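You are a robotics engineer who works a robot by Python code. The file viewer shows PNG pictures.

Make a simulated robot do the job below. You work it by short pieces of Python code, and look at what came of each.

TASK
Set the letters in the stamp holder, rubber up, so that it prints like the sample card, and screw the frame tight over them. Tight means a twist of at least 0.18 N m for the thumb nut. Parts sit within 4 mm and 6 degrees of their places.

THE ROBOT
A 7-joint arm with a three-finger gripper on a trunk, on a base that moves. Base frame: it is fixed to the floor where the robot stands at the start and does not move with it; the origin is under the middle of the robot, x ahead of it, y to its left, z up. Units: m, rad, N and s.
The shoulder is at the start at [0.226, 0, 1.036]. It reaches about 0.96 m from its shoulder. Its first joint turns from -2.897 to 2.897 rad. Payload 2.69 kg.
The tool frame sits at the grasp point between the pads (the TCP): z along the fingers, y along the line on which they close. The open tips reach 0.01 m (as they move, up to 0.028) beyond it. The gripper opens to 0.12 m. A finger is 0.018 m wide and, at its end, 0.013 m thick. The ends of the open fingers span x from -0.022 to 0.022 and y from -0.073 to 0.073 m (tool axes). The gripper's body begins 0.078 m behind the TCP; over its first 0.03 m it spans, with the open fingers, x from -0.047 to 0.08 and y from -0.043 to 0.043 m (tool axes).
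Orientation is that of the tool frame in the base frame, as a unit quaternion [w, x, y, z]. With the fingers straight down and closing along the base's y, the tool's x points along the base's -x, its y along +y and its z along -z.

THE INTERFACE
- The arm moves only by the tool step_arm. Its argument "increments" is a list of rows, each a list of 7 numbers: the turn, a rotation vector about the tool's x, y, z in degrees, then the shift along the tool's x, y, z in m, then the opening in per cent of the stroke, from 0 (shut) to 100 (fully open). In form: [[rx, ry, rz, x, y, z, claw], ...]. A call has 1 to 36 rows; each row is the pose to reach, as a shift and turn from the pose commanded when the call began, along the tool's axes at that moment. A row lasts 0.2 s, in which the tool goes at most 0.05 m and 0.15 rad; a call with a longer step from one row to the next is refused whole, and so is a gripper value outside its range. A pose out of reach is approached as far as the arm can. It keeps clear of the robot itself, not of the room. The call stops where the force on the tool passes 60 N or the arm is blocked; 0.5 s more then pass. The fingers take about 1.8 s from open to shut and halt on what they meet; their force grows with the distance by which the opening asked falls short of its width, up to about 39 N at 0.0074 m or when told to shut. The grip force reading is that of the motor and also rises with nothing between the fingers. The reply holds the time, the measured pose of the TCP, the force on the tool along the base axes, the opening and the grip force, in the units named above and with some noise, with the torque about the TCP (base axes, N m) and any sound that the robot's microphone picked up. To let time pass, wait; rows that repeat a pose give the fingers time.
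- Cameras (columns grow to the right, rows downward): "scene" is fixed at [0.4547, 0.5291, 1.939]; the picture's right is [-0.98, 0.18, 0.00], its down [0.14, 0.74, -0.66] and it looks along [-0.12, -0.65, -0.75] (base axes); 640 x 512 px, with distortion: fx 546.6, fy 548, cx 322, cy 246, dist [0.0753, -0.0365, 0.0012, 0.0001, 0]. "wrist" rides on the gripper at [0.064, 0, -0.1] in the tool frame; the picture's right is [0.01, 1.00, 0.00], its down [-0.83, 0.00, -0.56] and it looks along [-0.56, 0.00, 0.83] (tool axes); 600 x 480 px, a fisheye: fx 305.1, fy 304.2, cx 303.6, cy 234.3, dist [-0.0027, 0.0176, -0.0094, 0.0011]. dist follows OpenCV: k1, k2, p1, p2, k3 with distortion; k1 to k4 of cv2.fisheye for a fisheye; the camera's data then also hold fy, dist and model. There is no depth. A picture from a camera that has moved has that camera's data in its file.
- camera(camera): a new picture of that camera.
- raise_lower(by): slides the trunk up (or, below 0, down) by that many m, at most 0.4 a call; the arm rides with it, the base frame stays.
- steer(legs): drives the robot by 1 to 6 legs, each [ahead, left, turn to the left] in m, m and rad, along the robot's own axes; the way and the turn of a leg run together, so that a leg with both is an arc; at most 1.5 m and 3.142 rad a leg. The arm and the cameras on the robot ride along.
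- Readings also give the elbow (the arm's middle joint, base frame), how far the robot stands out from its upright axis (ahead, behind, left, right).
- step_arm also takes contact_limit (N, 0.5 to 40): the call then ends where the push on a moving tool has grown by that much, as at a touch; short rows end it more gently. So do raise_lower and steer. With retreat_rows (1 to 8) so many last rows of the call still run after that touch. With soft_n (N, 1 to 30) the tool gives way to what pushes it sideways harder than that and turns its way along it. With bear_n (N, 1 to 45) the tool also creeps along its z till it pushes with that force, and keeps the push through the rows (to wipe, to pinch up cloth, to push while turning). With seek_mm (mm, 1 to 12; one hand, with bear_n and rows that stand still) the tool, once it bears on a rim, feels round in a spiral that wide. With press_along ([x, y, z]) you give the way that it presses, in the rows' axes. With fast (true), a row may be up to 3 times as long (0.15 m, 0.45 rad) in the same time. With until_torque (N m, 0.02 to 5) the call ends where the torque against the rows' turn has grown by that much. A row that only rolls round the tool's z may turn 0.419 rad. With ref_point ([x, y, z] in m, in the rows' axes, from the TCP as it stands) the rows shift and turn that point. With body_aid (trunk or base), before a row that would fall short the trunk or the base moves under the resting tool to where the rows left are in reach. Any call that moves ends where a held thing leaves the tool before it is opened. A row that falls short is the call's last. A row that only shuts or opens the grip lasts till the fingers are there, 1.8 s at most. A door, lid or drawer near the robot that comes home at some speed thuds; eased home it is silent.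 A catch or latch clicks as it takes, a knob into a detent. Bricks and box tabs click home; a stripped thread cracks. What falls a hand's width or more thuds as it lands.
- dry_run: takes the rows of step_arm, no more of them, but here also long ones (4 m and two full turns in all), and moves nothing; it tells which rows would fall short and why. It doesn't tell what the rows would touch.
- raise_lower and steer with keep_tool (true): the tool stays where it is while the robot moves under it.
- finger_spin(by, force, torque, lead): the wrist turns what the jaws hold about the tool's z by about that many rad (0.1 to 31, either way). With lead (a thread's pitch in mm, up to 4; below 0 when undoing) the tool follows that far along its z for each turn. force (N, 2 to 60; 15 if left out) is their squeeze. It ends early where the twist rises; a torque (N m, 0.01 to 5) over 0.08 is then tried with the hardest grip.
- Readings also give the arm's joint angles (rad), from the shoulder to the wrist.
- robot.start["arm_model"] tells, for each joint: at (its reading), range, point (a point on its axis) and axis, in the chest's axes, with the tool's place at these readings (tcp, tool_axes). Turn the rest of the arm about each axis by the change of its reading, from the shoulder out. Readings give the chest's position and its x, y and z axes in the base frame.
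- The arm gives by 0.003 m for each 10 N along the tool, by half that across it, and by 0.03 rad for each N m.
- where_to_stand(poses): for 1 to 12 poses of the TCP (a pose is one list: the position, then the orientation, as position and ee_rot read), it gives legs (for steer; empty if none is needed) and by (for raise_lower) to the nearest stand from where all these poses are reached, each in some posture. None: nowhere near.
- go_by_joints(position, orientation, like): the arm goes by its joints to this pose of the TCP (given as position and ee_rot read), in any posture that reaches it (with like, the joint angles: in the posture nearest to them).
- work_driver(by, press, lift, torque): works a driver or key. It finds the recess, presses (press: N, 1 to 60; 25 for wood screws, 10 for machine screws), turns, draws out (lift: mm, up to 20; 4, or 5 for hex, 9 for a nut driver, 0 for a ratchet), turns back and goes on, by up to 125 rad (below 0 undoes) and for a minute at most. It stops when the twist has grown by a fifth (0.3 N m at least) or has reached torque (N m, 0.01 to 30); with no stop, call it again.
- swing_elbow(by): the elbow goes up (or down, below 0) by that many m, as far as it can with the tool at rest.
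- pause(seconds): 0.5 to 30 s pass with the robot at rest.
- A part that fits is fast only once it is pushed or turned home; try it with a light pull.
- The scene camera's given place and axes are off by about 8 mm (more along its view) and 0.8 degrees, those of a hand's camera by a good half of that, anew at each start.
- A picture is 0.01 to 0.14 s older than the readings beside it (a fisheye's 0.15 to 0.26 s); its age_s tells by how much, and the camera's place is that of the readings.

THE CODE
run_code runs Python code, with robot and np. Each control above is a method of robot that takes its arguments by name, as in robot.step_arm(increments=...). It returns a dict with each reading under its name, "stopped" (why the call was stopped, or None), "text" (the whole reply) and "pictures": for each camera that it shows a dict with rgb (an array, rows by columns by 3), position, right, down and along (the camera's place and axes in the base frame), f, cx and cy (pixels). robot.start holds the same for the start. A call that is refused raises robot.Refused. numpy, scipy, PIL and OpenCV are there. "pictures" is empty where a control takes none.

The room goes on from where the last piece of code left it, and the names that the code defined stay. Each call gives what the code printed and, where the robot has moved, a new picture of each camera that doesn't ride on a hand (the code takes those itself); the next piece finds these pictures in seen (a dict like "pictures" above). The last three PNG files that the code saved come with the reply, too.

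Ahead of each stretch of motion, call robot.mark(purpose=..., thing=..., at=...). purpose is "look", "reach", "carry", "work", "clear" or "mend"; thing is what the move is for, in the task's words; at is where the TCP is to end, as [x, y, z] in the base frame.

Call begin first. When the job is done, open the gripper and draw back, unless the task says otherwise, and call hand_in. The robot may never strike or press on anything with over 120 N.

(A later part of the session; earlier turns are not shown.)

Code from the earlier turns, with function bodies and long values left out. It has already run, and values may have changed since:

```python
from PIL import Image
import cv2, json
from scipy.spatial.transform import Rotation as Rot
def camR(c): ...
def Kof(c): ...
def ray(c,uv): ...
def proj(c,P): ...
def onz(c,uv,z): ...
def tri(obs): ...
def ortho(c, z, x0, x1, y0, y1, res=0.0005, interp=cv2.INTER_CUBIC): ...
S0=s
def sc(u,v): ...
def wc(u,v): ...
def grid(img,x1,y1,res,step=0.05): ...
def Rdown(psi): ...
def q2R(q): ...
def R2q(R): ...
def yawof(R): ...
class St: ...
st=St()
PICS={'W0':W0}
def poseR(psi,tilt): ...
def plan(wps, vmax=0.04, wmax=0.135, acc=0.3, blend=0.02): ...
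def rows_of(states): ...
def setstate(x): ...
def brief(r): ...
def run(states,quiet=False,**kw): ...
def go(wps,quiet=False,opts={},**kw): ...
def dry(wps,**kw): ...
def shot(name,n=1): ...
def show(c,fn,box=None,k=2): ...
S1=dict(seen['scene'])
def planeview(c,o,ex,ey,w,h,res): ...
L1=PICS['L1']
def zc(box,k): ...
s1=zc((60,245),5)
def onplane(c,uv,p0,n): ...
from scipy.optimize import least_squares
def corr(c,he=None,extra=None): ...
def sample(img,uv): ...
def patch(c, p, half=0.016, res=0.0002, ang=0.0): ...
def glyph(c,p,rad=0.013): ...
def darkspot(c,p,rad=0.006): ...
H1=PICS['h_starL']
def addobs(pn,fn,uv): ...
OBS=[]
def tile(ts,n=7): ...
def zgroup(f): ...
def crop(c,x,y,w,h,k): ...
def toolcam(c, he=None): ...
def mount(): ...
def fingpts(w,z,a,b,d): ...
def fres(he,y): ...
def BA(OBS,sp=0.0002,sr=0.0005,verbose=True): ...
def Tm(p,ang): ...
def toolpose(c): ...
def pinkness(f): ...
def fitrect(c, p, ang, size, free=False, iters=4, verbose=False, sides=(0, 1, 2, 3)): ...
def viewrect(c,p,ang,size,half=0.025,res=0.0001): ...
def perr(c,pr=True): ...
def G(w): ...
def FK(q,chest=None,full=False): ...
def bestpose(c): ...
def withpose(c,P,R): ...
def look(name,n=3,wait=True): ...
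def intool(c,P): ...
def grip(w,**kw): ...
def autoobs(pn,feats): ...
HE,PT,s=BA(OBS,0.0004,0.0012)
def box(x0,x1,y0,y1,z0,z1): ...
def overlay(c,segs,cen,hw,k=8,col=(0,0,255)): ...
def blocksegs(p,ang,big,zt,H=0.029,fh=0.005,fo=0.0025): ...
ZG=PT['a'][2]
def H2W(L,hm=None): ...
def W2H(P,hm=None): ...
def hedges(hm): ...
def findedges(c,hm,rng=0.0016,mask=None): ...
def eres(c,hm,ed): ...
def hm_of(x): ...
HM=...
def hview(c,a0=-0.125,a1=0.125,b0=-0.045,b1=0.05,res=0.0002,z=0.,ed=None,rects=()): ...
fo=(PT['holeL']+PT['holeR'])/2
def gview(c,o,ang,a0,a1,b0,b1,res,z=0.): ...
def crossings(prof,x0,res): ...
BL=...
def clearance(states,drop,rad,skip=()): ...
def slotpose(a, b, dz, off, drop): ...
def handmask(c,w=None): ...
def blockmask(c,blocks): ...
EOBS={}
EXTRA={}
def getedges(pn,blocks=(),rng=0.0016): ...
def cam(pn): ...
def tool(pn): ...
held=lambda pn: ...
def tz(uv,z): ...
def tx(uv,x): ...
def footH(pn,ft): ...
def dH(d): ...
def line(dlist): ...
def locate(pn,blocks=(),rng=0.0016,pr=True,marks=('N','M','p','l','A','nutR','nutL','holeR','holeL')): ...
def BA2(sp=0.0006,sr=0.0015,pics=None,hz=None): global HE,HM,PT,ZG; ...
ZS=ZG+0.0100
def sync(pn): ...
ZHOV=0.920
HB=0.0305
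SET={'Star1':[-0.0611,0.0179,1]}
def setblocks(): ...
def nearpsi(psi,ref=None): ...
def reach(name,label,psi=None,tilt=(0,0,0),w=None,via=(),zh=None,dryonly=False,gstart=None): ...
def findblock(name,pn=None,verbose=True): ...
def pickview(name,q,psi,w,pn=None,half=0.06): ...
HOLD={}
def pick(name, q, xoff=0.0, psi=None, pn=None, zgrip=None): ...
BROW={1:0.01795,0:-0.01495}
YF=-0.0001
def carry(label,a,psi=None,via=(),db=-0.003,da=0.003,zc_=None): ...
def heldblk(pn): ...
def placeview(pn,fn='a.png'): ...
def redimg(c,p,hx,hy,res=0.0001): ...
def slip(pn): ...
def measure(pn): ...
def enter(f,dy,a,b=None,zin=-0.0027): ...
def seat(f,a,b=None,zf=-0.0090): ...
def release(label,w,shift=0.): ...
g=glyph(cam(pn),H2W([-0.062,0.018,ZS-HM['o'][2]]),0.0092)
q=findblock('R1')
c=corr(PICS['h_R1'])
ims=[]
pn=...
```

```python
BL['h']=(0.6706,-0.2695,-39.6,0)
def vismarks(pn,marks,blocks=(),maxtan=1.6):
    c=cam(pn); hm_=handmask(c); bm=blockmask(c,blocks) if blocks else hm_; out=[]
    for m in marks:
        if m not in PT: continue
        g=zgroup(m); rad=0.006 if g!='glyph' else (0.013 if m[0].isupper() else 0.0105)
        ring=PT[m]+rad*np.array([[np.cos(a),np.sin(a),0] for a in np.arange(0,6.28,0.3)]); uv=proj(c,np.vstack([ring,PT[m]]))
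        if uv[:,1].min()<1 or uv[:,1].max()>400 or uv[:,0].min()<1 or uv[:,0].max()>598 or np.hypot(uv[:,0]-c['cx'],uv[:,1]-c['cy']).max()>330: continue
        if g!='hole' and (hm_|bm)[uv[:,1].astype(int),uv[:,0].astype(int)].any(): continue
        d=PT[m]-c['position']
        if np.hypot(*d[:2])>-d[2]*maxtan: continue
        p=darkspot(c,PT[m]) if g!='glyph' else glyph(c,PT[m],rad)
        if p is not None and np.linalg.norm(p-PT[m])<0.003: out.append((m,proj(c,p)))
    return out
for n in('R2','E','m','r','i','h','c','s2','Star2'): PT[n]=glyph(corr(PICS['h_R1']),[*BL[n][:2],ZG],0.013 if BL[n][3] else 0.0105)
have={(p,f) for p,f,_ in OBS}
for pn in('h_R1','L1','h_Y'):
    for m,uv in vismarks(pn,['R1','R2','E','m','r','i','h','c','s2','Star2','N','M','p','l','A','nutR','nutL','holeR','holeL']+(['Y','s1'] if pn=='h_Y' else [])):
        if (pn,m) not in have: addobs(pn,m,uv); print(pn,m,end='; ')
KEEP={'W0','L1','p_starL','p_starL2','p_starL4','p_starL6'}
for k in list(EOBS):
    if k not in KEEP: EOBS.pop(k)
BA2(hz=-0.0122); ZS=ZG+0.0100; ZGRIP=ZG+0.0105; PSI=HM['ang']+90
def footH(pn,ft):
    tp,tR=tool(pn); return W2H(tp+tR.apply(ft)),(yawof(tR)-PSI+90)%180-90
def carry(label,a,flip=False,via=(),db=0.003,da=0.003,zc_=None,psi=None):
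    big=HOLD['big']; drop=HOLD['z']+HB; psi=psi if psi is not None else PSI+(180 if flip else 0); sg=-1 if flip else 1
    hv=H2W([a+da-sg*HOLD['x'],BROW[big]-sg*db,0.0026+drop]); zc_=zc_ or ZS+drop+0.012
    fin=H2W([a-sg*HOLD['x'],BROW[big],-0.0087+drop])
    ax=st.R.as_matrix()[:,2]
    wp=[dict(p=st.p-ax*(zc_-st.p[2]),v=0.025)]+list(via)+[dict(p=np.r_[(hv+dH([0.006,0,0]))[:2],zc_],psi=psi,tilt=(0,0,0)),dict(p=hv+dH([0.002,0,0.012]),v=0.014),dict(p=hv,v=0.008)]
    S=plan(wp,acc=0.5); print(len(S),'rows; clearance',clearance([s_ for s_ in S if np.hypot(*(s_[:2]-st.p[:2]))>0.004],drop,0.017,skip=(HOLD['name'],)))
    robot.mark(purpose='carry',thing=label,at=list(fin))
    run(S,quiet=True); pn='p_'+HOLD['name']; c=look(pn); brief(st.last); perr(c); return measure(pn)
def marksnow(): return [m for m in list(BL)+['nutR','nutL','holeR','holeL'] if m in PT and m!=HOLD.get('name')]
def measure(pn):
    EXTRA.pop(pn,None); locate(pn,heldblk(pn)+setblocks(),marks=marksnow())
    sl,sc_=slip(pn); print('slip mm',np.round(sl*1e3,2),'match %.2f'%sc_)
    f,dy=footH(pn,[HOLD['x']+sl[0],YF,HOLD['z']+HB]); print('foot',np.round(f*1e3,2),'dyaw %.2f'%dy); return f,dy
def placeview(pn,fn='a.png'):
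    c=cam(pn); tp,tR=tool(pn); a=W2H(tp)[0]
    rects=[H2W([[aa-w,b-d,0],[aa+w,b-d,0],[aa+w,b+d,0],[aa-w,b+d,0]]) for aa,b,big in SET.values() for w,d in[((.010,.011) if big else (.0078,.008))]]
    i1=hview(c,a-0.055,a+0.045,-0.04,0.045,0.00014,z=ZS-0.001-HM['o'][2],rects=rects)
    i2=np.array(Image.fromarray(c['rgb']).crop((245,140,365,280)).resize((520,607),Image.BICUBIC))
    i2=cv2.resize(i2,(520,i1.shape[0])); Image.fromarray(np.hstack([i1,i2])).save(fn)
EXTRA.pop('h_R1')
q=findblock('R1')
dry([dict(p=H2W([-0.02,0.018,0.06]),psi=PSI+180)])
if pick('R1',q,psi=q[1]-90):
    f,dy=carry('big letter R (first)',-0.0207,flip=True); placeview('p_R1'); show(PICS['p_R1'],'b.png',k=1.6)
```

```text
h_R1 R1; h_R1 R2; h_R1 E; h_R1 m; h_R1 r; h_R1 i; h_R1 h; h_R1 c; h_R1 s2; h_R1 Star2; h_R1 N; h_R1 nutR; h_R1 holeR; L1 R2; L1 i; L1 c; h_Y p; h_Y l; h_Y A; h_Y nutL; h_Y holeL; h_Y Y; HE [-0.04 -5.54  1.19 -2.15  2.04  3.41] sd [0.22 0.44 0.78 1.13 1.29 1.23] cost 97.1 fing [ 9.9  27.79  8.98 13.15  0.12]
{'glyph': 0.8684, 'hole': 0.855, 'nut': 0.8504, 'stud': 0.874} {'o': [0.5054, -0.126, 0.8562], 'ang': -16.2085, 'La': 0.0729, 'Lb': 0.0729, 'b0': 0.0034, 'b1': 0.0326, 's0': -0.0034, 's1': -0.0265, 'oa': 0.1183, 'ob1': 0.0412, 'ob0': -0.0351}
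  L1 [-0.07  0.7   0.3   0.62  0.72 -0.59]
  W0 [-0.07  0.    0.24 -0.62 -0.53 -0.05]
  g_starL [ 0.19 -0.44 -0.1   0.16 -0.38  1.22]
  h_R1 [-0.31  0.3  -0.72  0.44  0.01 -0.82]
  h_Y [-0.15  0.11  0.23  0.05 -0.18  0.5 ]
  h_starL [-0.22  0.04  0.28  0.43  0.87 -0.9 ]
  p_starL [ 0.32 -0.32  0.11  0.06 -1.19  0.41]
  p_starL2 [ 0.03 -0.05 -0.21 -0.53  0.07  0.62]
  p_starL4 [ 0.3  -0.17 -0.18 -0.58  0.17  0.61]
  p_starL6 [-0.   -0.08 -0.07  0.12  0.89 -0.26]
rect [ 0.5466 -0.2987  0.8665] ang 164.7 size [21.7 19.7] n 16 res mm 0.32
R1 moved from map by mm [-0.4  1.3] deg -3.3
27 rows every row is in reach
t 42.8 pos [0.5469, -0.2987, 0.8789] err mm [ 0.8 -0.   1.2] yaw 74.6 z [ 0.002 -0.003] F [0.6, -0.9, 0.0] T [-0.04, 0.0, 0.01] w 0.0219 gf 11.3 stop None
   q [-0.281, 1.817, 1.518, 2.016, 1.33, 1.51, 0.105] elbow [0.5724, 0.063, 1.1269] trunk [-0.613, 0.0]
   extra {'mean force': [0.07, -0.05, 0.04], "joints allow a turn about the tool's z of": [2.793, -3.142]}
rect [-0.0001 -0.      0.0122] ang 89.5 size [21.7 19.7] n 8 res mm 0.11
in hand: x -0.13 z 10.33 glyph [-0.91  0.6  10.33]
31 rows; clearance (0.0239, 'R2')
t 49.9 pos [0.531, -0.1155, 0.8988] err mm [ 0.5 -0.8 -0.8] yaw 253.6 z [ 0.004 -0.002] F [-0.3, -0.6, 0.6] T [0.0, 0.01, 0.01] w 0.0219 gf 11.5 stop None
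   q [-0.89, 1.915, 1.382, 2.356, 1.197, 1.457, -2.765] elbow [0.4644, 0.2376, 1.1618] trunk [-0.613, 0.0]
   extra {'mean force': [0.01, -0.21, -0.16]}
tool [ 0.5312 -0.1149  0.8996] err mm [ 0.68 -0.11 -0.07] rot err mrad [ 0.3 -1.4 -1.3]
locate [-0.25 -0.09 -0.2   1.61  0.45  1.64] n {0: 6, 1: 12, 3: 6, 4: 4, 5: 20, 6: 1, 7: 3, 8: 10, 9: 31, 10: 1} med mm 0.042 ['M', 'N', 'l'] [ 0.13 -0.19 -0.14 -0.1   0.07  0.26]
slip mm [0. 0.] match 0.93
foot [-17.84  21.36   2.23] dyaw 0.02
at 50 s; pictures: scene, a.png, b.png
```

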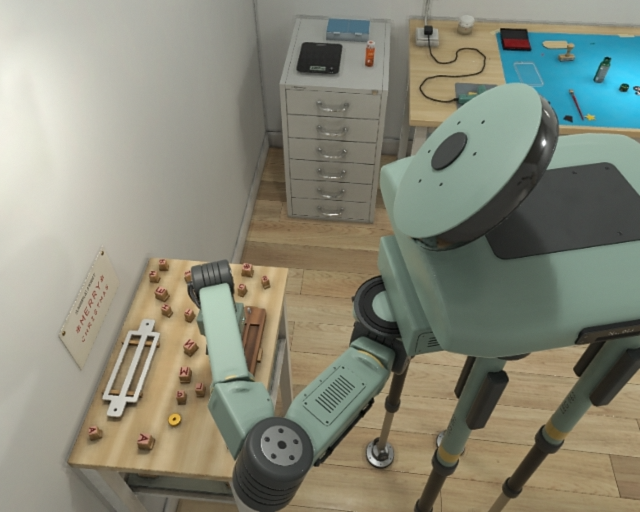

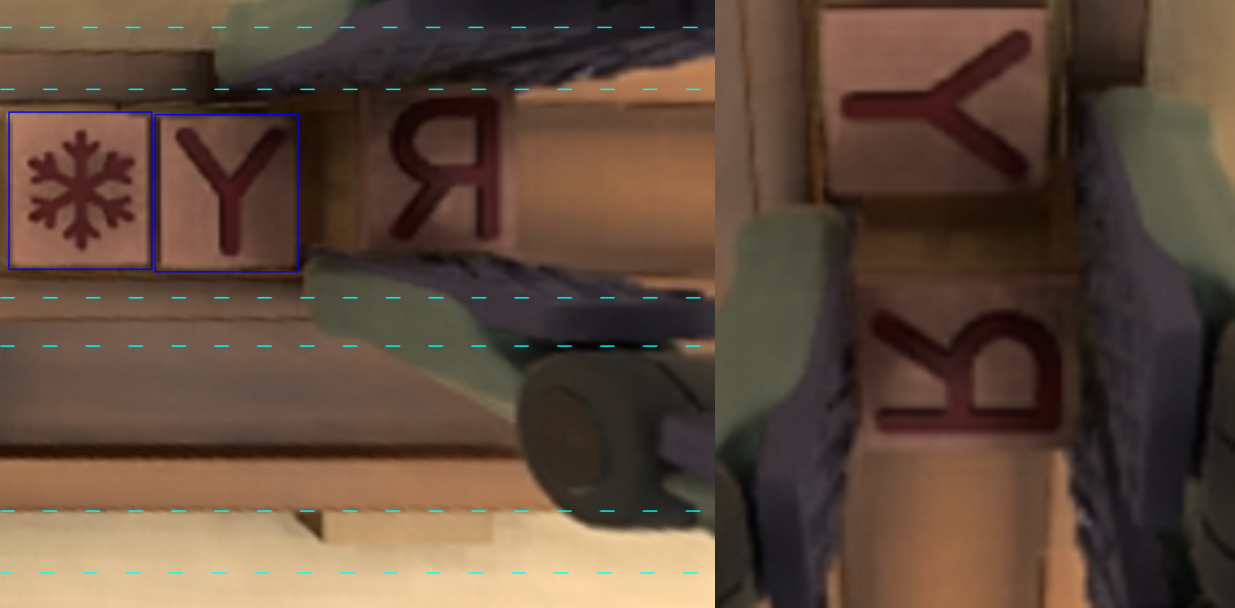

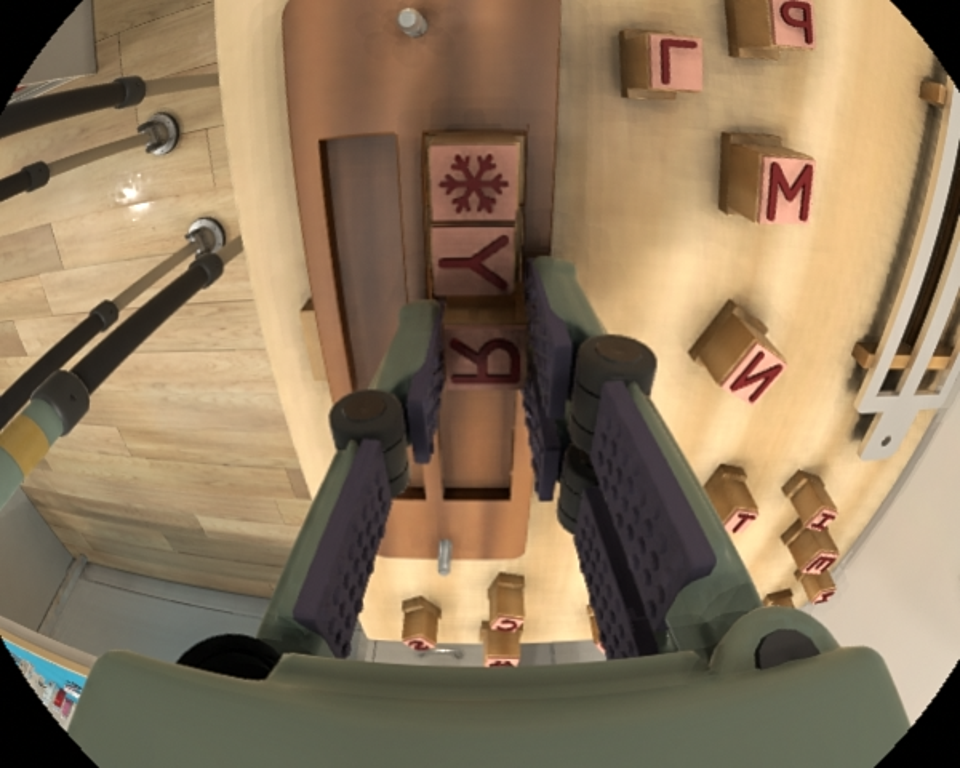

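```python
BROW={1:0.0180,0:-0.01495}
def enter(f,dy,a,b=None,zin=-0.0027):
    b=BROW[HOLD['big']] if b is None else b
    da,db=a-f[0],b-f[1]; z0=f[2]
    L=[[da*0.25,db*0.55,0],[da*0.7,db,min(0,0.0026-z0)*0.5],[da,db,min(0,0.0022-z0)],[da,db,0.0008-z0],[da,db,-0.001-z0],[da,db,zin-z0]]
    S=line([dH(l) for l in L])
    for x in S: x[3]-=dy
    run(S,quiet=True); pn='e_'+HOLD['name']; look(pn); print('enter F',st.last['mean force'],'w',st.last['gripper_width'])
    return measure(pn)
def seat(f,a,b=None,zf=-0.0091):
    b=BROW[HOLD['big']] if b is None else b
    da,db,dz=a-f[0],b-f[1],zf-f[2]
    run(line([dH(l) for l in [[da*0.5,db*0.5,dz*0.3],[da,db,dz*0.65],[da,db,dz*0.9],[da,db,dz]]]),quiet=True)
    pn='s_'+HOLD['name']; look(pn); print('seat F',st.last['mean force'],'w',st.last['gripper_width']); return measure(pn)
def insert(f,dy,a,b=None,bs=None):
    f,dy=enter(f,dy,a,b); pn='e_'+HOLD['name']
    sl,_=slip(pn)
    if np.linalg.norm(st.last['mean force'])>1.6 or f[2]>-0.0015 or np.abs(sl).max()>0.00035:
        print('NOT ENTERED FREELY'); placeview(pn); return False,f,dy
    f,dy=seat(f,a,bs if bs is not None else b); pn='s_'+HOLD['name']; placeview(pn)
    sl,_=slip(pn)
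    return (np.linalg.norm(st.last['mean force'])<7 and f[2]<-0.0078 and np.abs(sl).max()<0.0005),f,dy
ok,f,dy=insert(f,dy,-0.0207,bs=0.01815); print(ok)
```

```text
enter F [0.31, -0.14, -0.17] w 0.0219
locate [-1.02 -0.12 -0.45 -0.74 -0.31  1.47] n {0: 11, 1: 9, 3: 6, 4: 15, 5: 19, 6: 1, 7: 3, 8: 9, 9: 30, 10: 11} med mm 0.089 ['M', 'N', 'l'] [ 0.13 -0.1  -0.15 -0.08  0.2   0.19]
slip mm [0. 0.] match 0.94
foot [-20.18  17.82  -2.47] dyaw 0.00
seat F [0.2, 0.33, 1.69] w 0.0219
locate [-0.82 -0.58 -0.46 -0.41 -1.34  1.98] n {0: 12, 1: 9, 3: 4, 4: 16, 5: 17, 6: 1, 7: 4, 8: 12, 9: 29} med mm 0.083 ['M', 'N', 'l'] [ 0.12 -0.13 -0.24  0.18 -0.    0.08]
slip mm [0. 0.] match 0.94
foot [-21.19  17.77  -8.91] dyaw 0.02
True
at 53 s; pictures: scene, a.png
```

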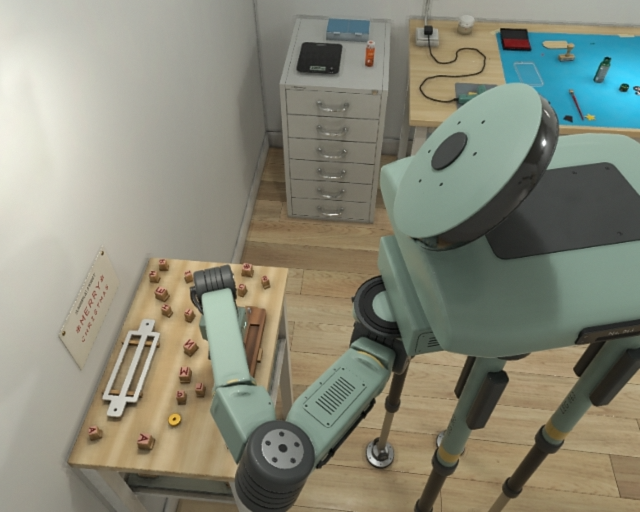

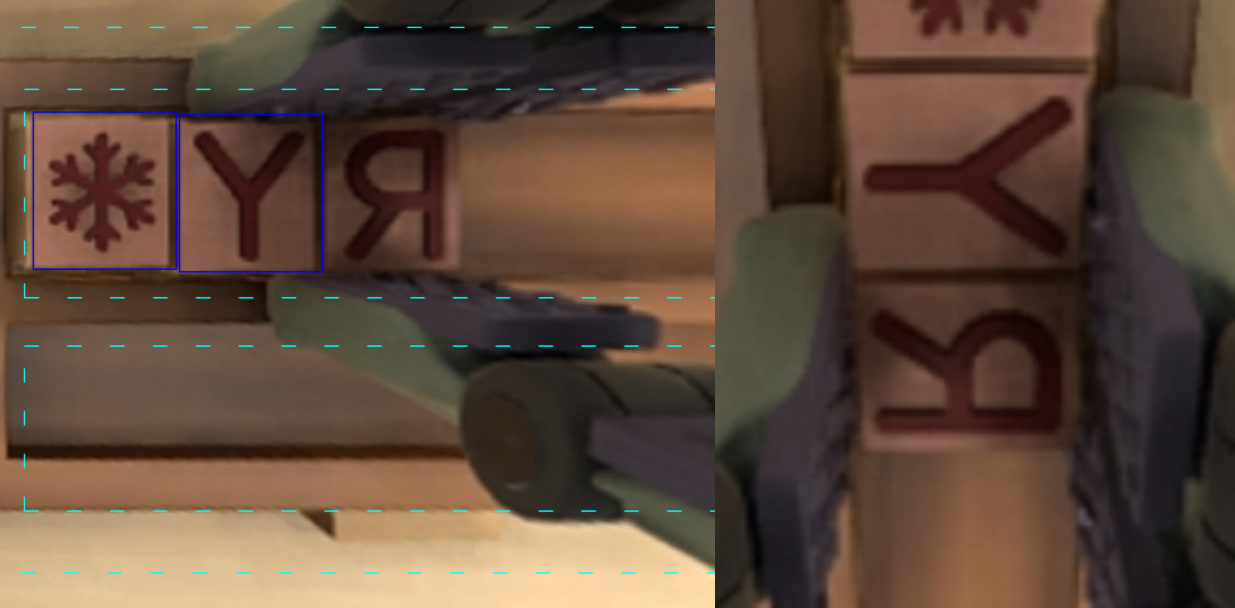

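```python
def release(label,w,shift=0.):
    robot.mark(purpose='clear',thing=label,at=list(st.p+[0,0,0.035]))
    x=np.r_[st.p+dH([0,shift,0]),st.psi,st.tilt,G(w)]; r=run([x],quiet=True)
    pn='r_'+HOLD['name']; c=look(pn,wait=False); print('released w',r['gripper_width'],'F',r['force']); locate(pn,heldblk(pn)+setblocks(),marks=marksnow(),pr=False)
    tp,tR=tool(pn); st.p=tp-[0.0003,0,0.0006]
    hx,hy=(0.0088,0.0095) if HOLD['big'] else (0.0066,0.0068)
    zt=tp[2]-ZS; a_=redimg(toolcam(PICS['c_'+HOLD['name']]),[HOLD['x'],0,HOLD['z']],hx,hy); b_=redimg(toolcam(c),[HOLD['x'],0,zt],hx+0.004,hy+0.003)
    m=cv2.matchTemplate(b_,a_,cv2.TM_CCOEFF_NORMED); i,j=np.unravel_index(m.argmax(),m.shape)
    L=W2H(tp+tR.apply([HOLD['x']+i*1e-4-0.004,YF+j*1e-4-0.003,zt])); print('set at',np.round(L*1e3,2),'match %.2f'%m.max())
    SET[HOLD['name']]=[L[0],L[1],HOLD['big']]; BL.pop(HOLD['name'],None); return pn
release('big letter R (first)',0.027)
c=reach('R2','big letter R (second)',psi=BL['R2'][2]+270); q=findblock('R2')
Image.fromarray(pickview('R2',q,st.psi,0.035)).save('b.png'); show(c,'a.png',k=1.6)
```

```text
released w 0.0264 F [0.3, 0.3, 0.0]
set at [-21.56  17.67  22.18] match 0.94
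t 57.4 pos [0.5485, -0.3561, 0.9225] err mm [ 1.3 -1.5  2.5] yaw 193.8 z [-0.002 -0.002] F [-0.2, -1.2, 1.0] T [0.03, 0.01, 0.01] w 0.0345 gf 0.0 stop None
   q [-0.12, 1.864, 1.482, 1.833, 1.262, 1.576, -1.965] elbow [0.5708, 0.0092, 1.1453] trunk [-0.613, 0.0]
   extra {'mean force': [-0.07, -0.1, -0.2]}
tool [ 0.5487 -0.3546  0.9222] err mm [ 1.5  -0.02  2.22] rot err mrad [-1.1  1.6  1.2]
rect [ 0.5464 -0.3547  0.8665] ang -76.0 size [21.7 19.7] n 16 res mm 0.33
R2 moved from map by mm [-0.9 -0.1] deg 0.4
at 57 s; pictures: scene, b.png, a.png
```

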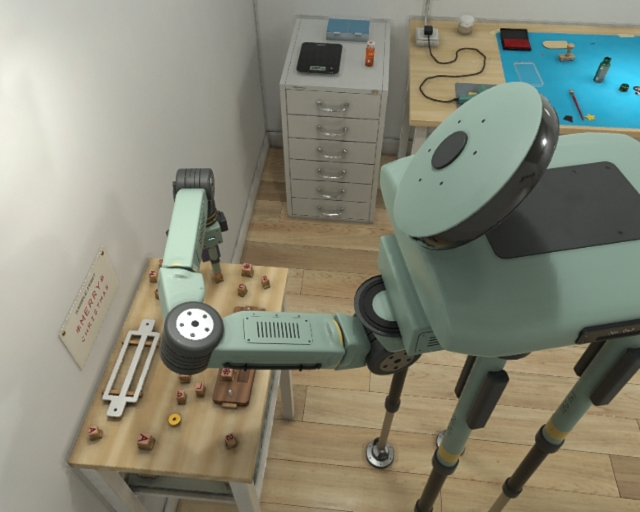

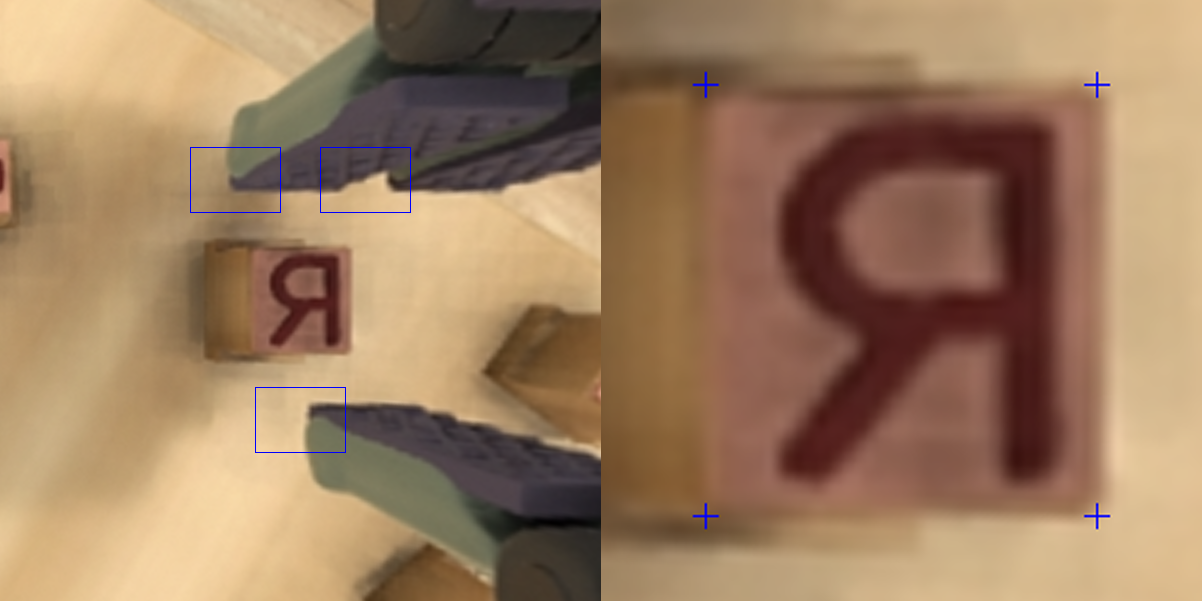

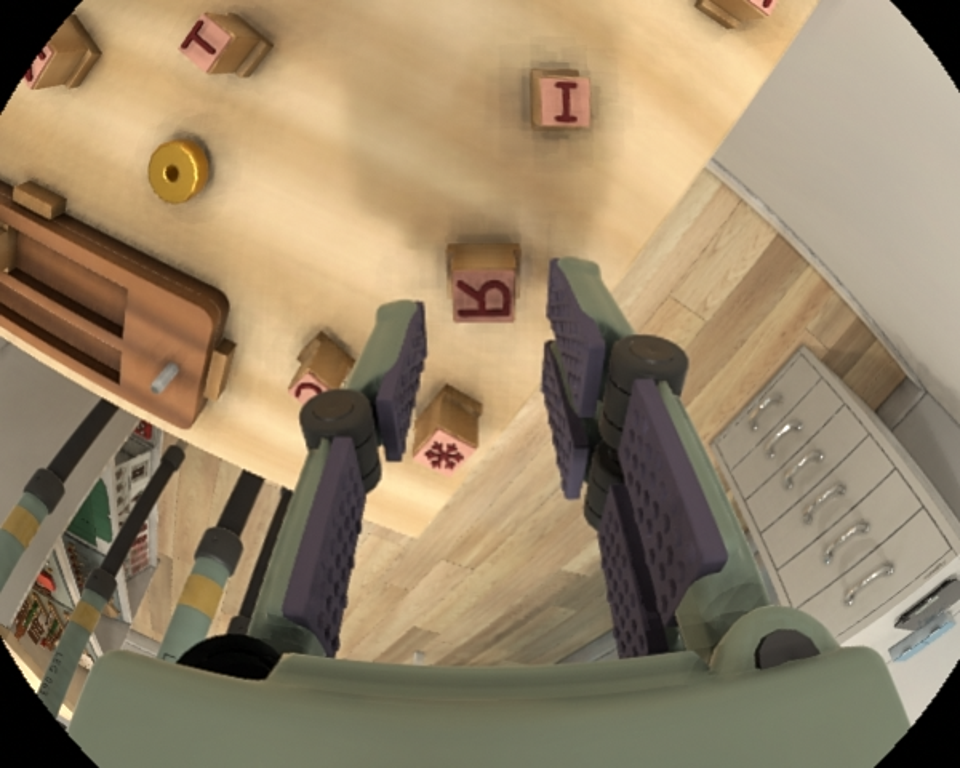

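```python
if pick('R2',q,psi=q[1]+270):
    f,dy=carry('big letter R (second)',-0.0006,flip=True)
    if abs(f[0]-0.0024)<0.002 and abs(f[1]-0.021)<0.002 and 0.0012<f[2]<0.0048:
        ok,f,dy=insert(f,dy,-0.0004,b=0.01805,bs=0.0183); print(ok)
    else: placeview('p_R2')
c=corr(PICS['h_R2']); Image.fromarray(grid(ortho(c,ZG-0.001,0.58,0.66,-0.29,-0.21,0.00015),0.66,-0.21,0.00015,0.01)).save('b.png')
```

```text
t 60.0 pos [0.5461, -0.3563, 0.877] err mm [ 1.2 -1.6  0.3] yaw 194.1 z [-0.002 -0.   ] F [-0.1, -0.5, -0.6] T [0.0, -0.01, -0.01] w 0.0222 gf 11.1 stop None
   q [-0.115, 1.819, 1.555, 1.871, 1.33, 1.511, -1.998] elbow [0.5783, 0.0041, 1.1242] trunk [-0.613, 0.0]
   extra {'mean force': [0.0, -0.03, -0.07], "joints allow a turn about the tool's z of": [4.887, -1.047]}
rect [-0.0004  0.      0.0118] ang 89.8 size [21.7 19.7] n 8 res mm 0.05
in hand: x -0.43 z 9.87 glyph [-0.89  1.34  9.87]
15 rows; clearance (0.022, 'c')
t 63.8 pos [0.526, -0.1342, 0.9001] err mm [ 0.9 -0.4  0.9] yaw 253.5 z [-0.003 -0.002] F [0.2, 0.6, -0.2] T [0.02, 0.0, -0.02] w 0.0222 gf 10.7 stop None
   q [-0.829, 1.929, 1.391, 2.347, 1.19, 1.442, -2.812] elbow [0.4753, 0.2234, 1.1681] trunk [-0.613, 0.0]
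   extra {'mean force': [-0.19, 0.11, 0.11]}
tool [ 0.5265 -0.1333  0.9009] err mm [1.42 0.45 1.73] rot err mrad [-1.9  1.4 -3.2]
locate [-0.45 -0.83 -0.76 -1.83  1.02  0.26] n {0: 1, 1: 7, 3: 6, 4: 4, 5: 24, 6: 5, 8: 7, 9: 32, 10: 1} med mm 0.056 ['M', 'N'] [-0.07 -0.18 -0.14 -0.01]
slip mm [0. 0.] match 0.90
foot [ 2.87 21.86  3.71] dyaw -0.17
enter F [0.09, -0.46, 0.19] w 0.0222
locate [-0.01 -0.4  -0.95 -3.05 -0.26  1.37] n {0: 6, 1: 5, 3: 6, 4: 12, 5: 23, 6: 5, 7: 1, 8: 8, 9: 31, 10: 1} med mm 0.081 ['M', 'N'] [ 0.08 -0.59  0.08 -0.46]
slip mm [0. 0.] match 0.91
foot [-1.04 18.22 -3.08] dyaw 0.33
seat F [-0.51, -0.1, 0.61] w 0.0222
locate [-0.47 -1.11 -0.94 -1.2  -0.    1.78] n {0: 7, 1: 5, 3: 6, 4: 16, 5: 23, 6: 5, 7: 2, 8: 9, 9: 30} med mm 0.090 ['N'] [ 0.16 -0.25]
slip mm [0. 0.] match 0.91
foot [ 1.000e-02  1.816e+01 -9.540e+00] dyaw 0.37
True
at 67 s; pictures: scene, a.png, b.png
```

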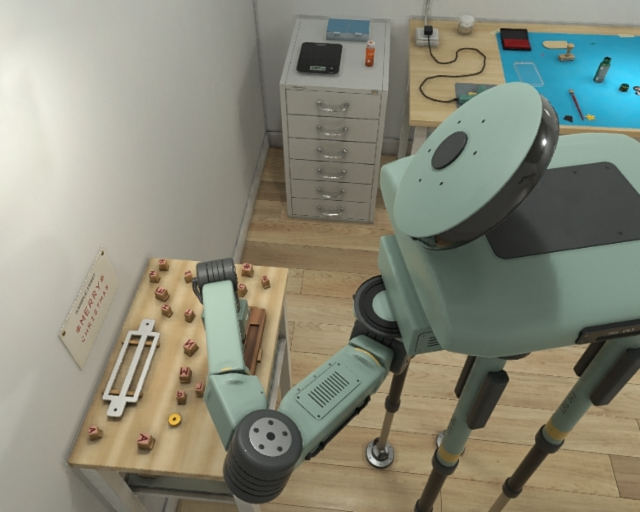

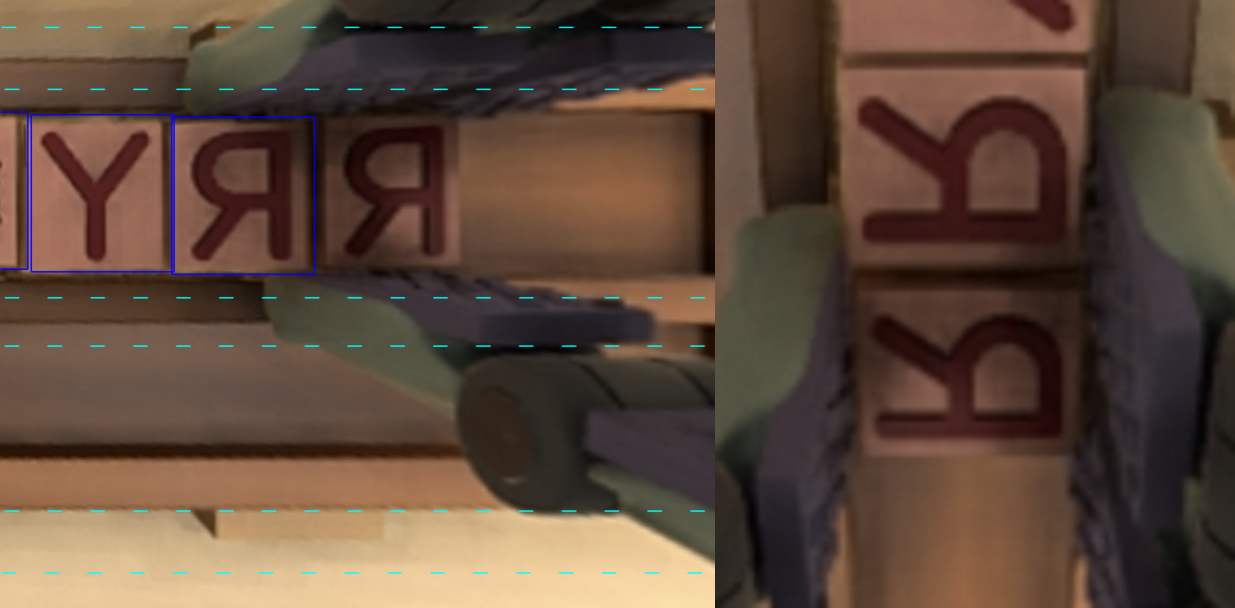

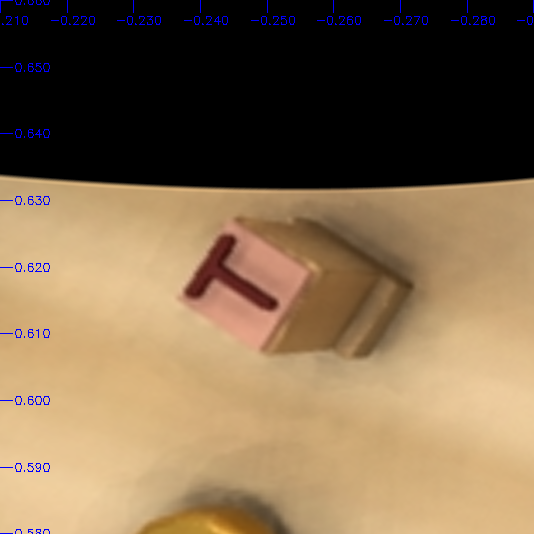

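```python
BL['t']=(0.6172,-0.2465,57,0); qq=findblock('t','h_R2'); BL['t']=(qq[0][0],qq[0][1],qq[1],0); PT['t']=glyph(corr(PICS['h_R2']),[*qq[0][:2],ZG],0.0105)
def wallview(c,b,a0,a1,z0,z1,res):
    Z,A=np.meshgrid(np.arange(z1,z0,-res),np.arange(a0,a1,res),indexing='ij')
    uv=proj(c,H2W(np.stack([A,np.full_like(A,b),Z-HM['o'][2]],-1))).astype(np.float32)
    return cv2.remap(c['rgb'],uv[...,0],uv[...,1],cv2.INTER_CUBIC)
for b in np.arange(0.296,0.322,0.002):
    A=wallview(cam('W0'),b,-0.02,0.05,0.94,1.0,0.0005); B=wallview(cam('h_R1'),b,-0.05,0.08,0.92,1.02,0.0005)
    ra=lambda im:(im[...,0].astype(np.float32)-im[...,1])/(im[...,0].astype(np.float32)+im[...,1]+1)
    m=cv2.matchTemplate(ra(B),ra(A),cv2.TM_CCOEFF_NORMED); i,j=np.unravel_index(m.argmax(),m.shape); print(round(b,3),round(float(m.max()),2),i-40,j-60)
Image.fromarray(np.vstack([wallview(cam(k),0.308,-0.15,0.15,0.90,1.06,0.0004) for k in('W0','h_R1')])).save('a.png')
show(PICS['h_R2'],'b.png',(420,70,600,270),5)
```

```text
rect [ 0.6173 -0.2465  0.8665] ang 56.2 size [15.5 14.9] n 16 res mm 0.08
t moved from map by mm [ 0.1 -0. ] deg -0.8
0.296 0.39 4 -40
0.298 0.38 0 -46
0.3 0.38 -6 -54
0.302 0.38 -6 -60
0.304 0.33 6 -60
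0.306 0.28 -7 -33
0.308 0.28 -8 -40
0.31 0.28 -9 -46
0.312 0.26 -10 -52
0.314 0.25 -12 -58
0.316 0.2 -12 -60
0.318 0.18 39 -26
0.32 0.19 39 -33
0.322 0.2 39 -39
at 67 s; pictures: a.png, b.png
```

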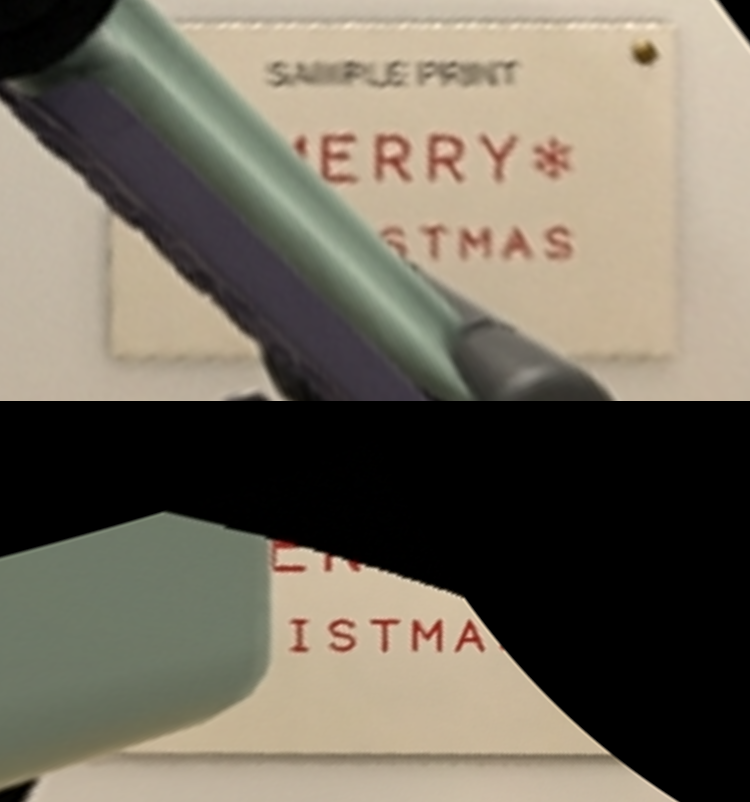

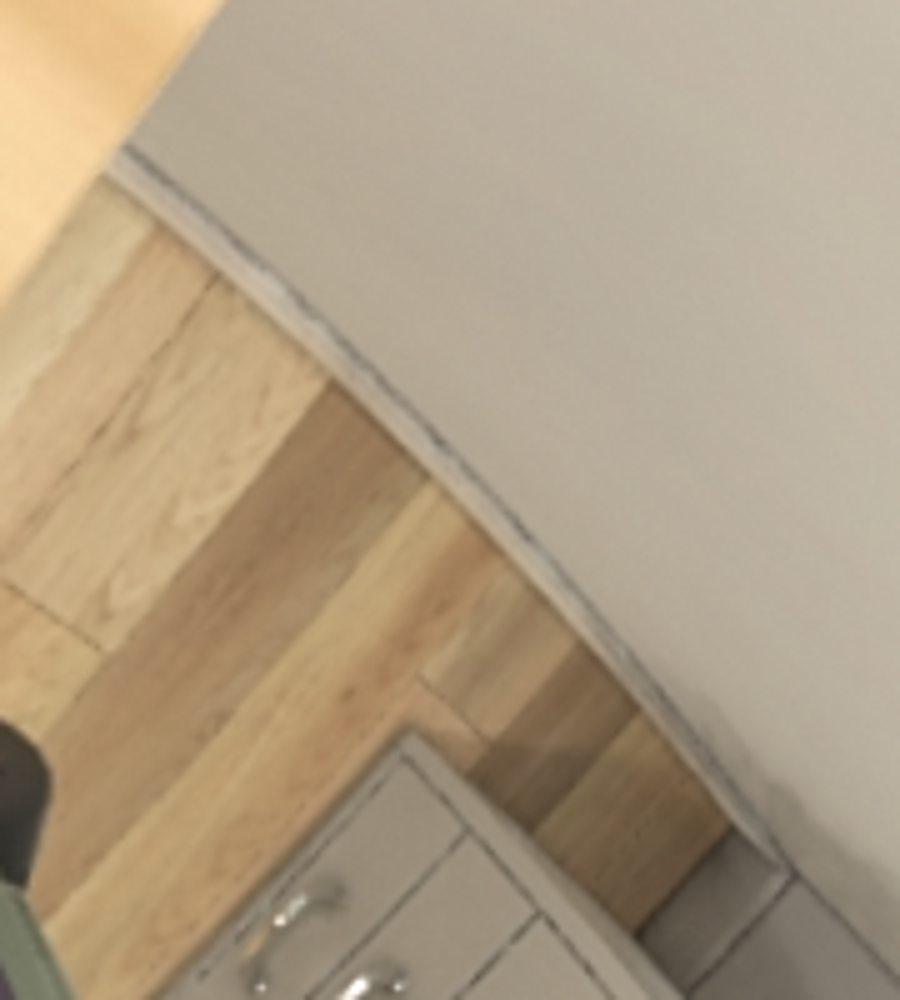

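```python
z5=zc((420,70),5); c=cam('h_R2')
print('skirting foot',np.round(W2H(onz(c,[z5(105,178),z5(335,380),z5(585,640)],0.0)),3))
print('table far edge',np.round(W2H(onz(cam('h_starL'),[wc(350,20),wc(360,200),wc(390,425)],ZG-HB)),4),np.round(W2H(onz(cam('h_R1'),[wc(58,80),wc(75,280),wc(165,510)],ZG-HB)),4))
for n in('E','a','m','r','h'): print(n,np.round(W2H([*BL[n][:2],ZG]),4))
print('frame',W2H(fo))
for k in('W0','h_R1'):
    pass
print('card T',np.round(W2H(tri([(cam('W0'),proj(cam('W0'),H2W([-0.15+430*0.0004,0.308,1.06-243*0.0004-HM['o'][2]]))),(cam('h_R1'),proj(cam('h_R1'),H2W([-0.15+384*0.0004,0.308,1.06-(635-400)*0.0004-HM['o'][2]])))])[0]),4))
```

```text
skirting foot [[ 0.664  0.28  -0.856]
 [ 0.928  0.282 -0.856]
 [ 1.352  0.284 -0.856]]
table far edge [[-0.1171  0.2917 -0.0183]
 [-0.1748  0.2919 -0.0183]
 [-0.2564  0.2922 -0.0183]] [[ 0.2545  0.2922 -0.0183]
 [ 0.1756  0.298  -0.0183]
 [ 0.0649  0.2852 -0.0183]]
E [0.138  0.2242 0.0122]
a [-0.2041  0.2548  0.0122]
m [0.1869 0.2578 0.0122]
r [0.2251 0.2459 0.0122]
h [0.0917 0.1986 0.0122]
frame [-0.05147415  0.23067557 -0.00171042]
card T [0.0152 0.2966 0.1125]
at 67 s; pictures: none, as the robot has not moved
```

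```python
# calibrate the scene camera against the mapped table features
so=[('holeL',s1(277,824)),('holeR',s1(437,395)),('nutL',s1(572,869)),('N',s1(643,490)),('M',s1(622,629)),('studR',s1(943,316)),('p',s1(600,747)),('Y',s1(730,928)),('A',s1(418,965)),('a',s1(160,924)),('E',s1(503,227)),('h',s1(526,310)),('m',s1(462,142)),('r',s1(509,82)),('Star2',s1(935,104)),('s2',s1(1024,168))]
def scorr(c,e):
    R=Rot.from_rotvec(e[3:]).as_matrix()@camR(c); d=dict(c); d.update(position=c['position']+e[:3],right=R[:,0],down=R[:,1],along=R[:,2]); return d
ss=least_squares(lambda e:np.r_[e[:3]/0.008,e[3:]/0.014,((proj(scorr(S1,e),[PT[n] for n,_ in so])-np.array([u for _,u in so]))/0.3).ravel()],np.zeros(6),x_scale=1e-3,loss='soft_l1'); SE=ss.x; print(np.round(SE*1e3,1),np.round(np.std(ss.fun[6:])*0.3,2))
def cyl(p,ax,r,h0,h1):
    e1=np.cross(ax,[0,0,1.]) if abs(ax[2])<0.9 else np.cross(ax,[1.,0,0]); e1/=np.linalg.norm(e1); e2=np.cross(ax,e1); t=np.linspace(0,2*np.pi,25); out=[]
    for h in(h0,h1):
        P=p+h*ax+r*(np.cos(t)[:,None]*e1+np.sin(t)[:,None]*e2); out+=list(zip(P[:-1],P[1:]))
    return out
ims=[]
for sc_,rd in[(S0,robot.start),(S1,PICS['L1']['read']),(seen['scene'],st.last)]:
    p,R,J=FK(rd['joint angles'],rd['chest position'],True)
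    segs=cyl(J[5][0],J[5][1],0.04,-0.035,0.035)+[(J[5][0],J[5][0]+J[5][1]*0.06)]+[(p+R@a,p+R@b) for a,b in box(-0.03,0.03,-0.043,0.043,-0.125,-0.078)]
    ims.append(overlay(scorr(sc_,SE),segs,p+[0,0,0.16],55,6))
Image.fromarray(tile(ims,2)).save('a.png')
tc=toolcam(L1)
for nm,c_,pts_ in[('open',L1,[wc(118,595),wc(190,575),wc(1132,525),wc(1045,515)]),('38mm',H1,[wc(363,525),wc(448,515),wc(873,455),wc(775,445)])]:
    print(nm,[np.round(onplane(toolcam(c_),u,[x,0,0],[1,0,0])[0]*1e3,1).tolist() for u,x in zip(pts_,(0.009,0.009,0.022,0.022))])
```

```text
[ -0.4  -3.8 -15.1   1.4   4.8  -1.8] 0.39
open [[9.0, -78.1, -45.6], [9.0, -65.6, -39.4], [22.0, 80.1, -43.9], [22.0, 62.7, -40.5]]
38mm [[9.0, -38.8, -25.4], [9.0, -25.1, -22.5], [22.0, 39.4, -24.9], [22.0, 24.5, -22.4]]
at 67 s; pictures: a.png
```

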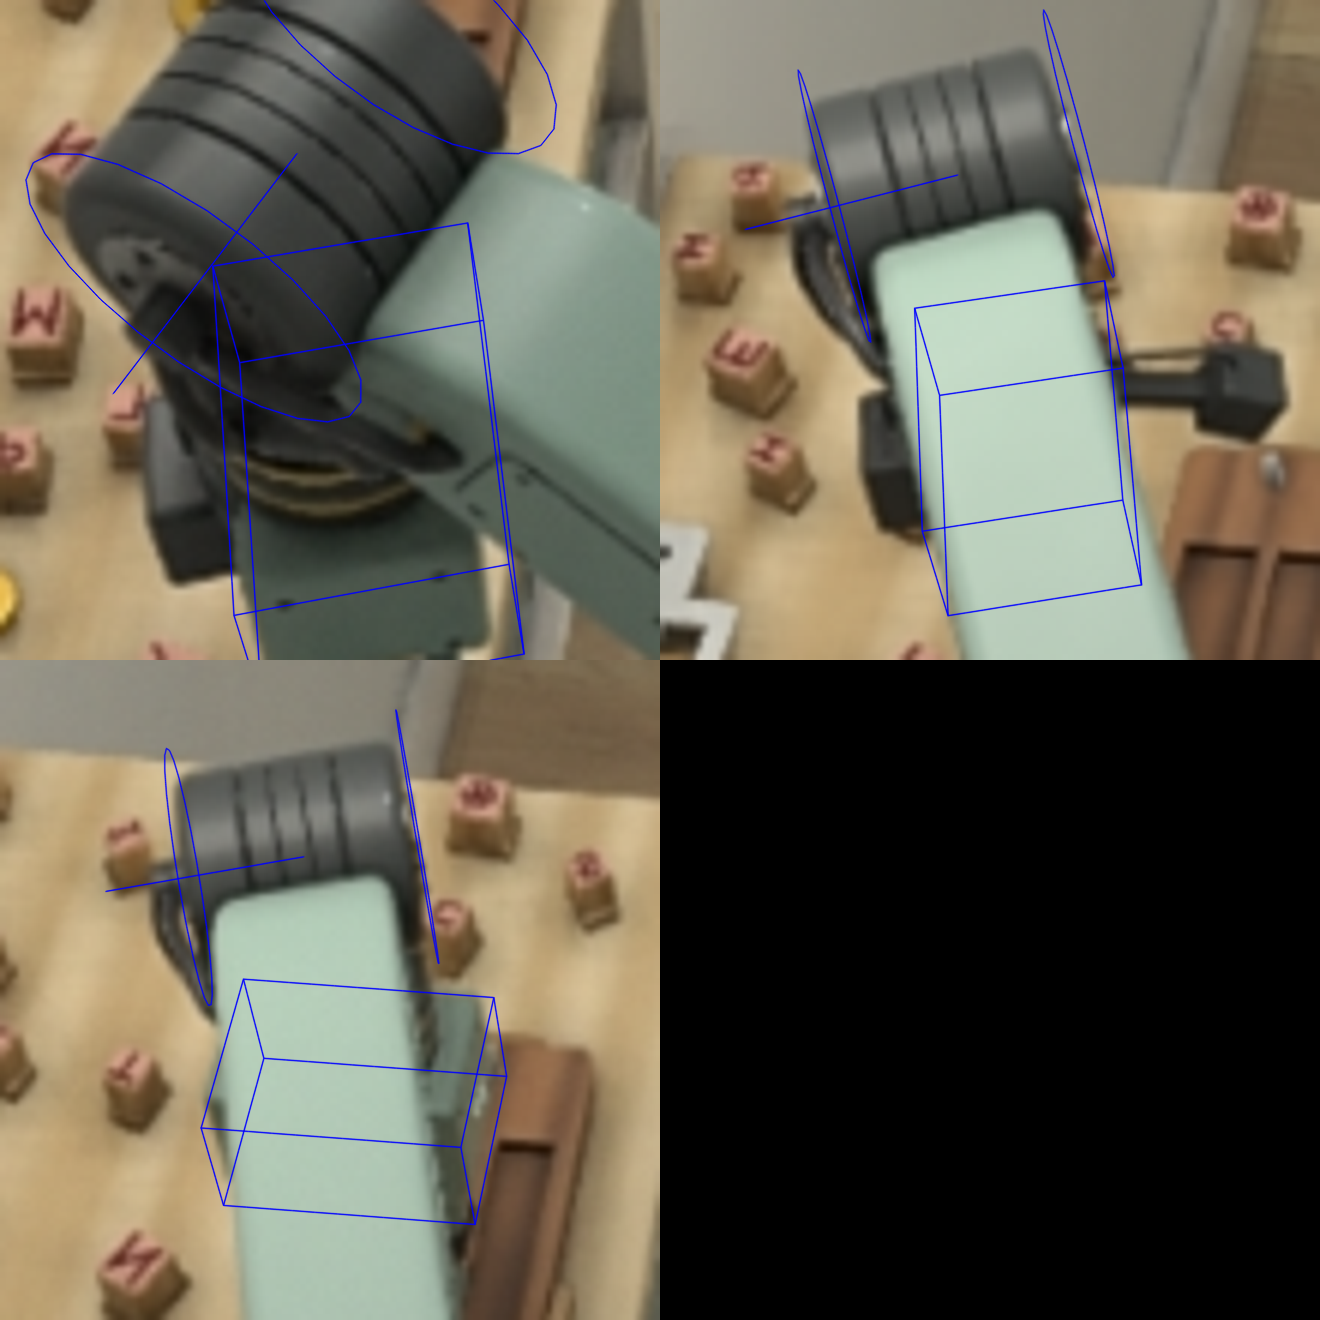

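```python
WALLB=0.2965
def handpts(w):
    P=[[x,y,z] for x in(-0.029,0.029) for y in(-0.043,0.043) for z in(-0.078,-0.125)]
    P+=[[-0.048,y,z] for y in(-0.02,0.02) for z in(-0.085,-0.135)]+[[0.081,y,z] for y in(-0.016,0.016) for z in(-0.09,-0.125)]
    P+=[[x,w/2+0.020,-0.025] for x in(-0.022,0.022)]+[[x,-w/2-0.020,-0.025] for x in(-0.009,0.009)]
    P+=[[x,w/2+0.013,0.028] for x in(-0.022,0.022)]+[[x,-w/2-0.013,0.028] for x in(-0.009,0.009)]
    P+=[[0.048*np.cos(a),0.048*np.sin(a),-0.22] for a in np.arange(0,6.28,0.3)]
    return np.array(P)
def wallgap(states):
    best=(1,None)
    for x in states:
        P=x[:3]+poseR(x[3],x[4:7]).apply(handpts(x[7]*0.0012)); b=WALLB-W2H(P)[:,1]; i=b.argmin()
        if b[i]<best[0]: best=(round(float(b[i]),4),handpts(x[7]*0.0012)[i].round(3).tolist())
    return best
def reach(name,label,psi=None,tilt=(0,0,0),w=None,via=(),zh=None,dryonly=False,lift=0.034,gup=None):
    x,y,up,big=BL[name]; psi=nearpsi(up+90) if psi is None else psi
    w=w or (0.035 if big else 0.029); zh=zh or ZHOV
    ax=poseR(psi,np.array(tilt,float)).as_matrix()[:,2]
    hv=np.array([x,y,ZG-0.005])-ax*(zh-ZG+0.005)
    wp=[dict(p=st.p+[0,0,0.022],v=0.014),dict(p=st.p+[0,0,lift],v=0.02)]+list(via)+[dict(p=hv,psi=psi,tilt=tilt,g=G(w))]
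    S=plan(wp,acc=0.5); gap=wallgap(S)
    lat=[(round(float(np.hypot(*(s_[:2]-st.p[:2]))*1e3),1),round(float((s_[2]-st.p[2])*1e3),1)) for s_ in S[:5]]
    print('wall gap',gap,'start',lat)
    if dryonly: return dry(wp,acc=0.5)
    assert gap[0]>0.004
    robot.mark(purpose='reach',thing=label,at=[x,y,ZGRIP])
    run(S,quiet=True); c=look('h_'+name); brief(st.last); perr(c); return c
release('big letter R (second)',0.027)
c=reach('E','big letter E',psi=BL['E'][2]+90); q=findblock('E')
Image.fromarray(pickview('E',q,st.psi,0.035)).save('b.png'); show(c,'a.png',k=1.6)
```

```text
released w 0.0262 F [0.6, 0.0, -0.8]
set at [-0.87 18.16 22.18] match 0.92
wall gap (0.022, [0.029, 0.043, -0.078]) start [(0.0, 3.2), (0.0, 12.7), (4.6, 25.8), (25.9, 33.1), (61.9, 33.9)]
t 71.2 pos [0.6824, -0.3216, 0.9217] err mm [ 0.2 -0.5  1.7] yaw 234.3 z [0. 0.] F [0.7, 1.1, -0.3] T [-0.01, 0.0, 0.02] w 0.0337 gf 0.1 stop None
   q [-0.169, 1.885, 1.587, 1.52, 1.255, 1.571, -2.295] elbow [0.5707, 0.023, 1.1489] trunk [-0.613, 0.0]
   extra {'mean force': [-0.1, 0.1, 0.07]}
tool [ 0.6822 -0.3213  0.9226] err mm [-0.05 -0.14  2.61] rot err mrad [0.2 0.2 4.4]
rect [ 0.6817 -0.3218  0.8665] ang 143.6 size [21.7 19.7] n 16 res mm 0.25
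E moved from map by mm [-0.6 -0.7] deg -0.3
at 71 s; pictures: scene, b.png, a.png
```

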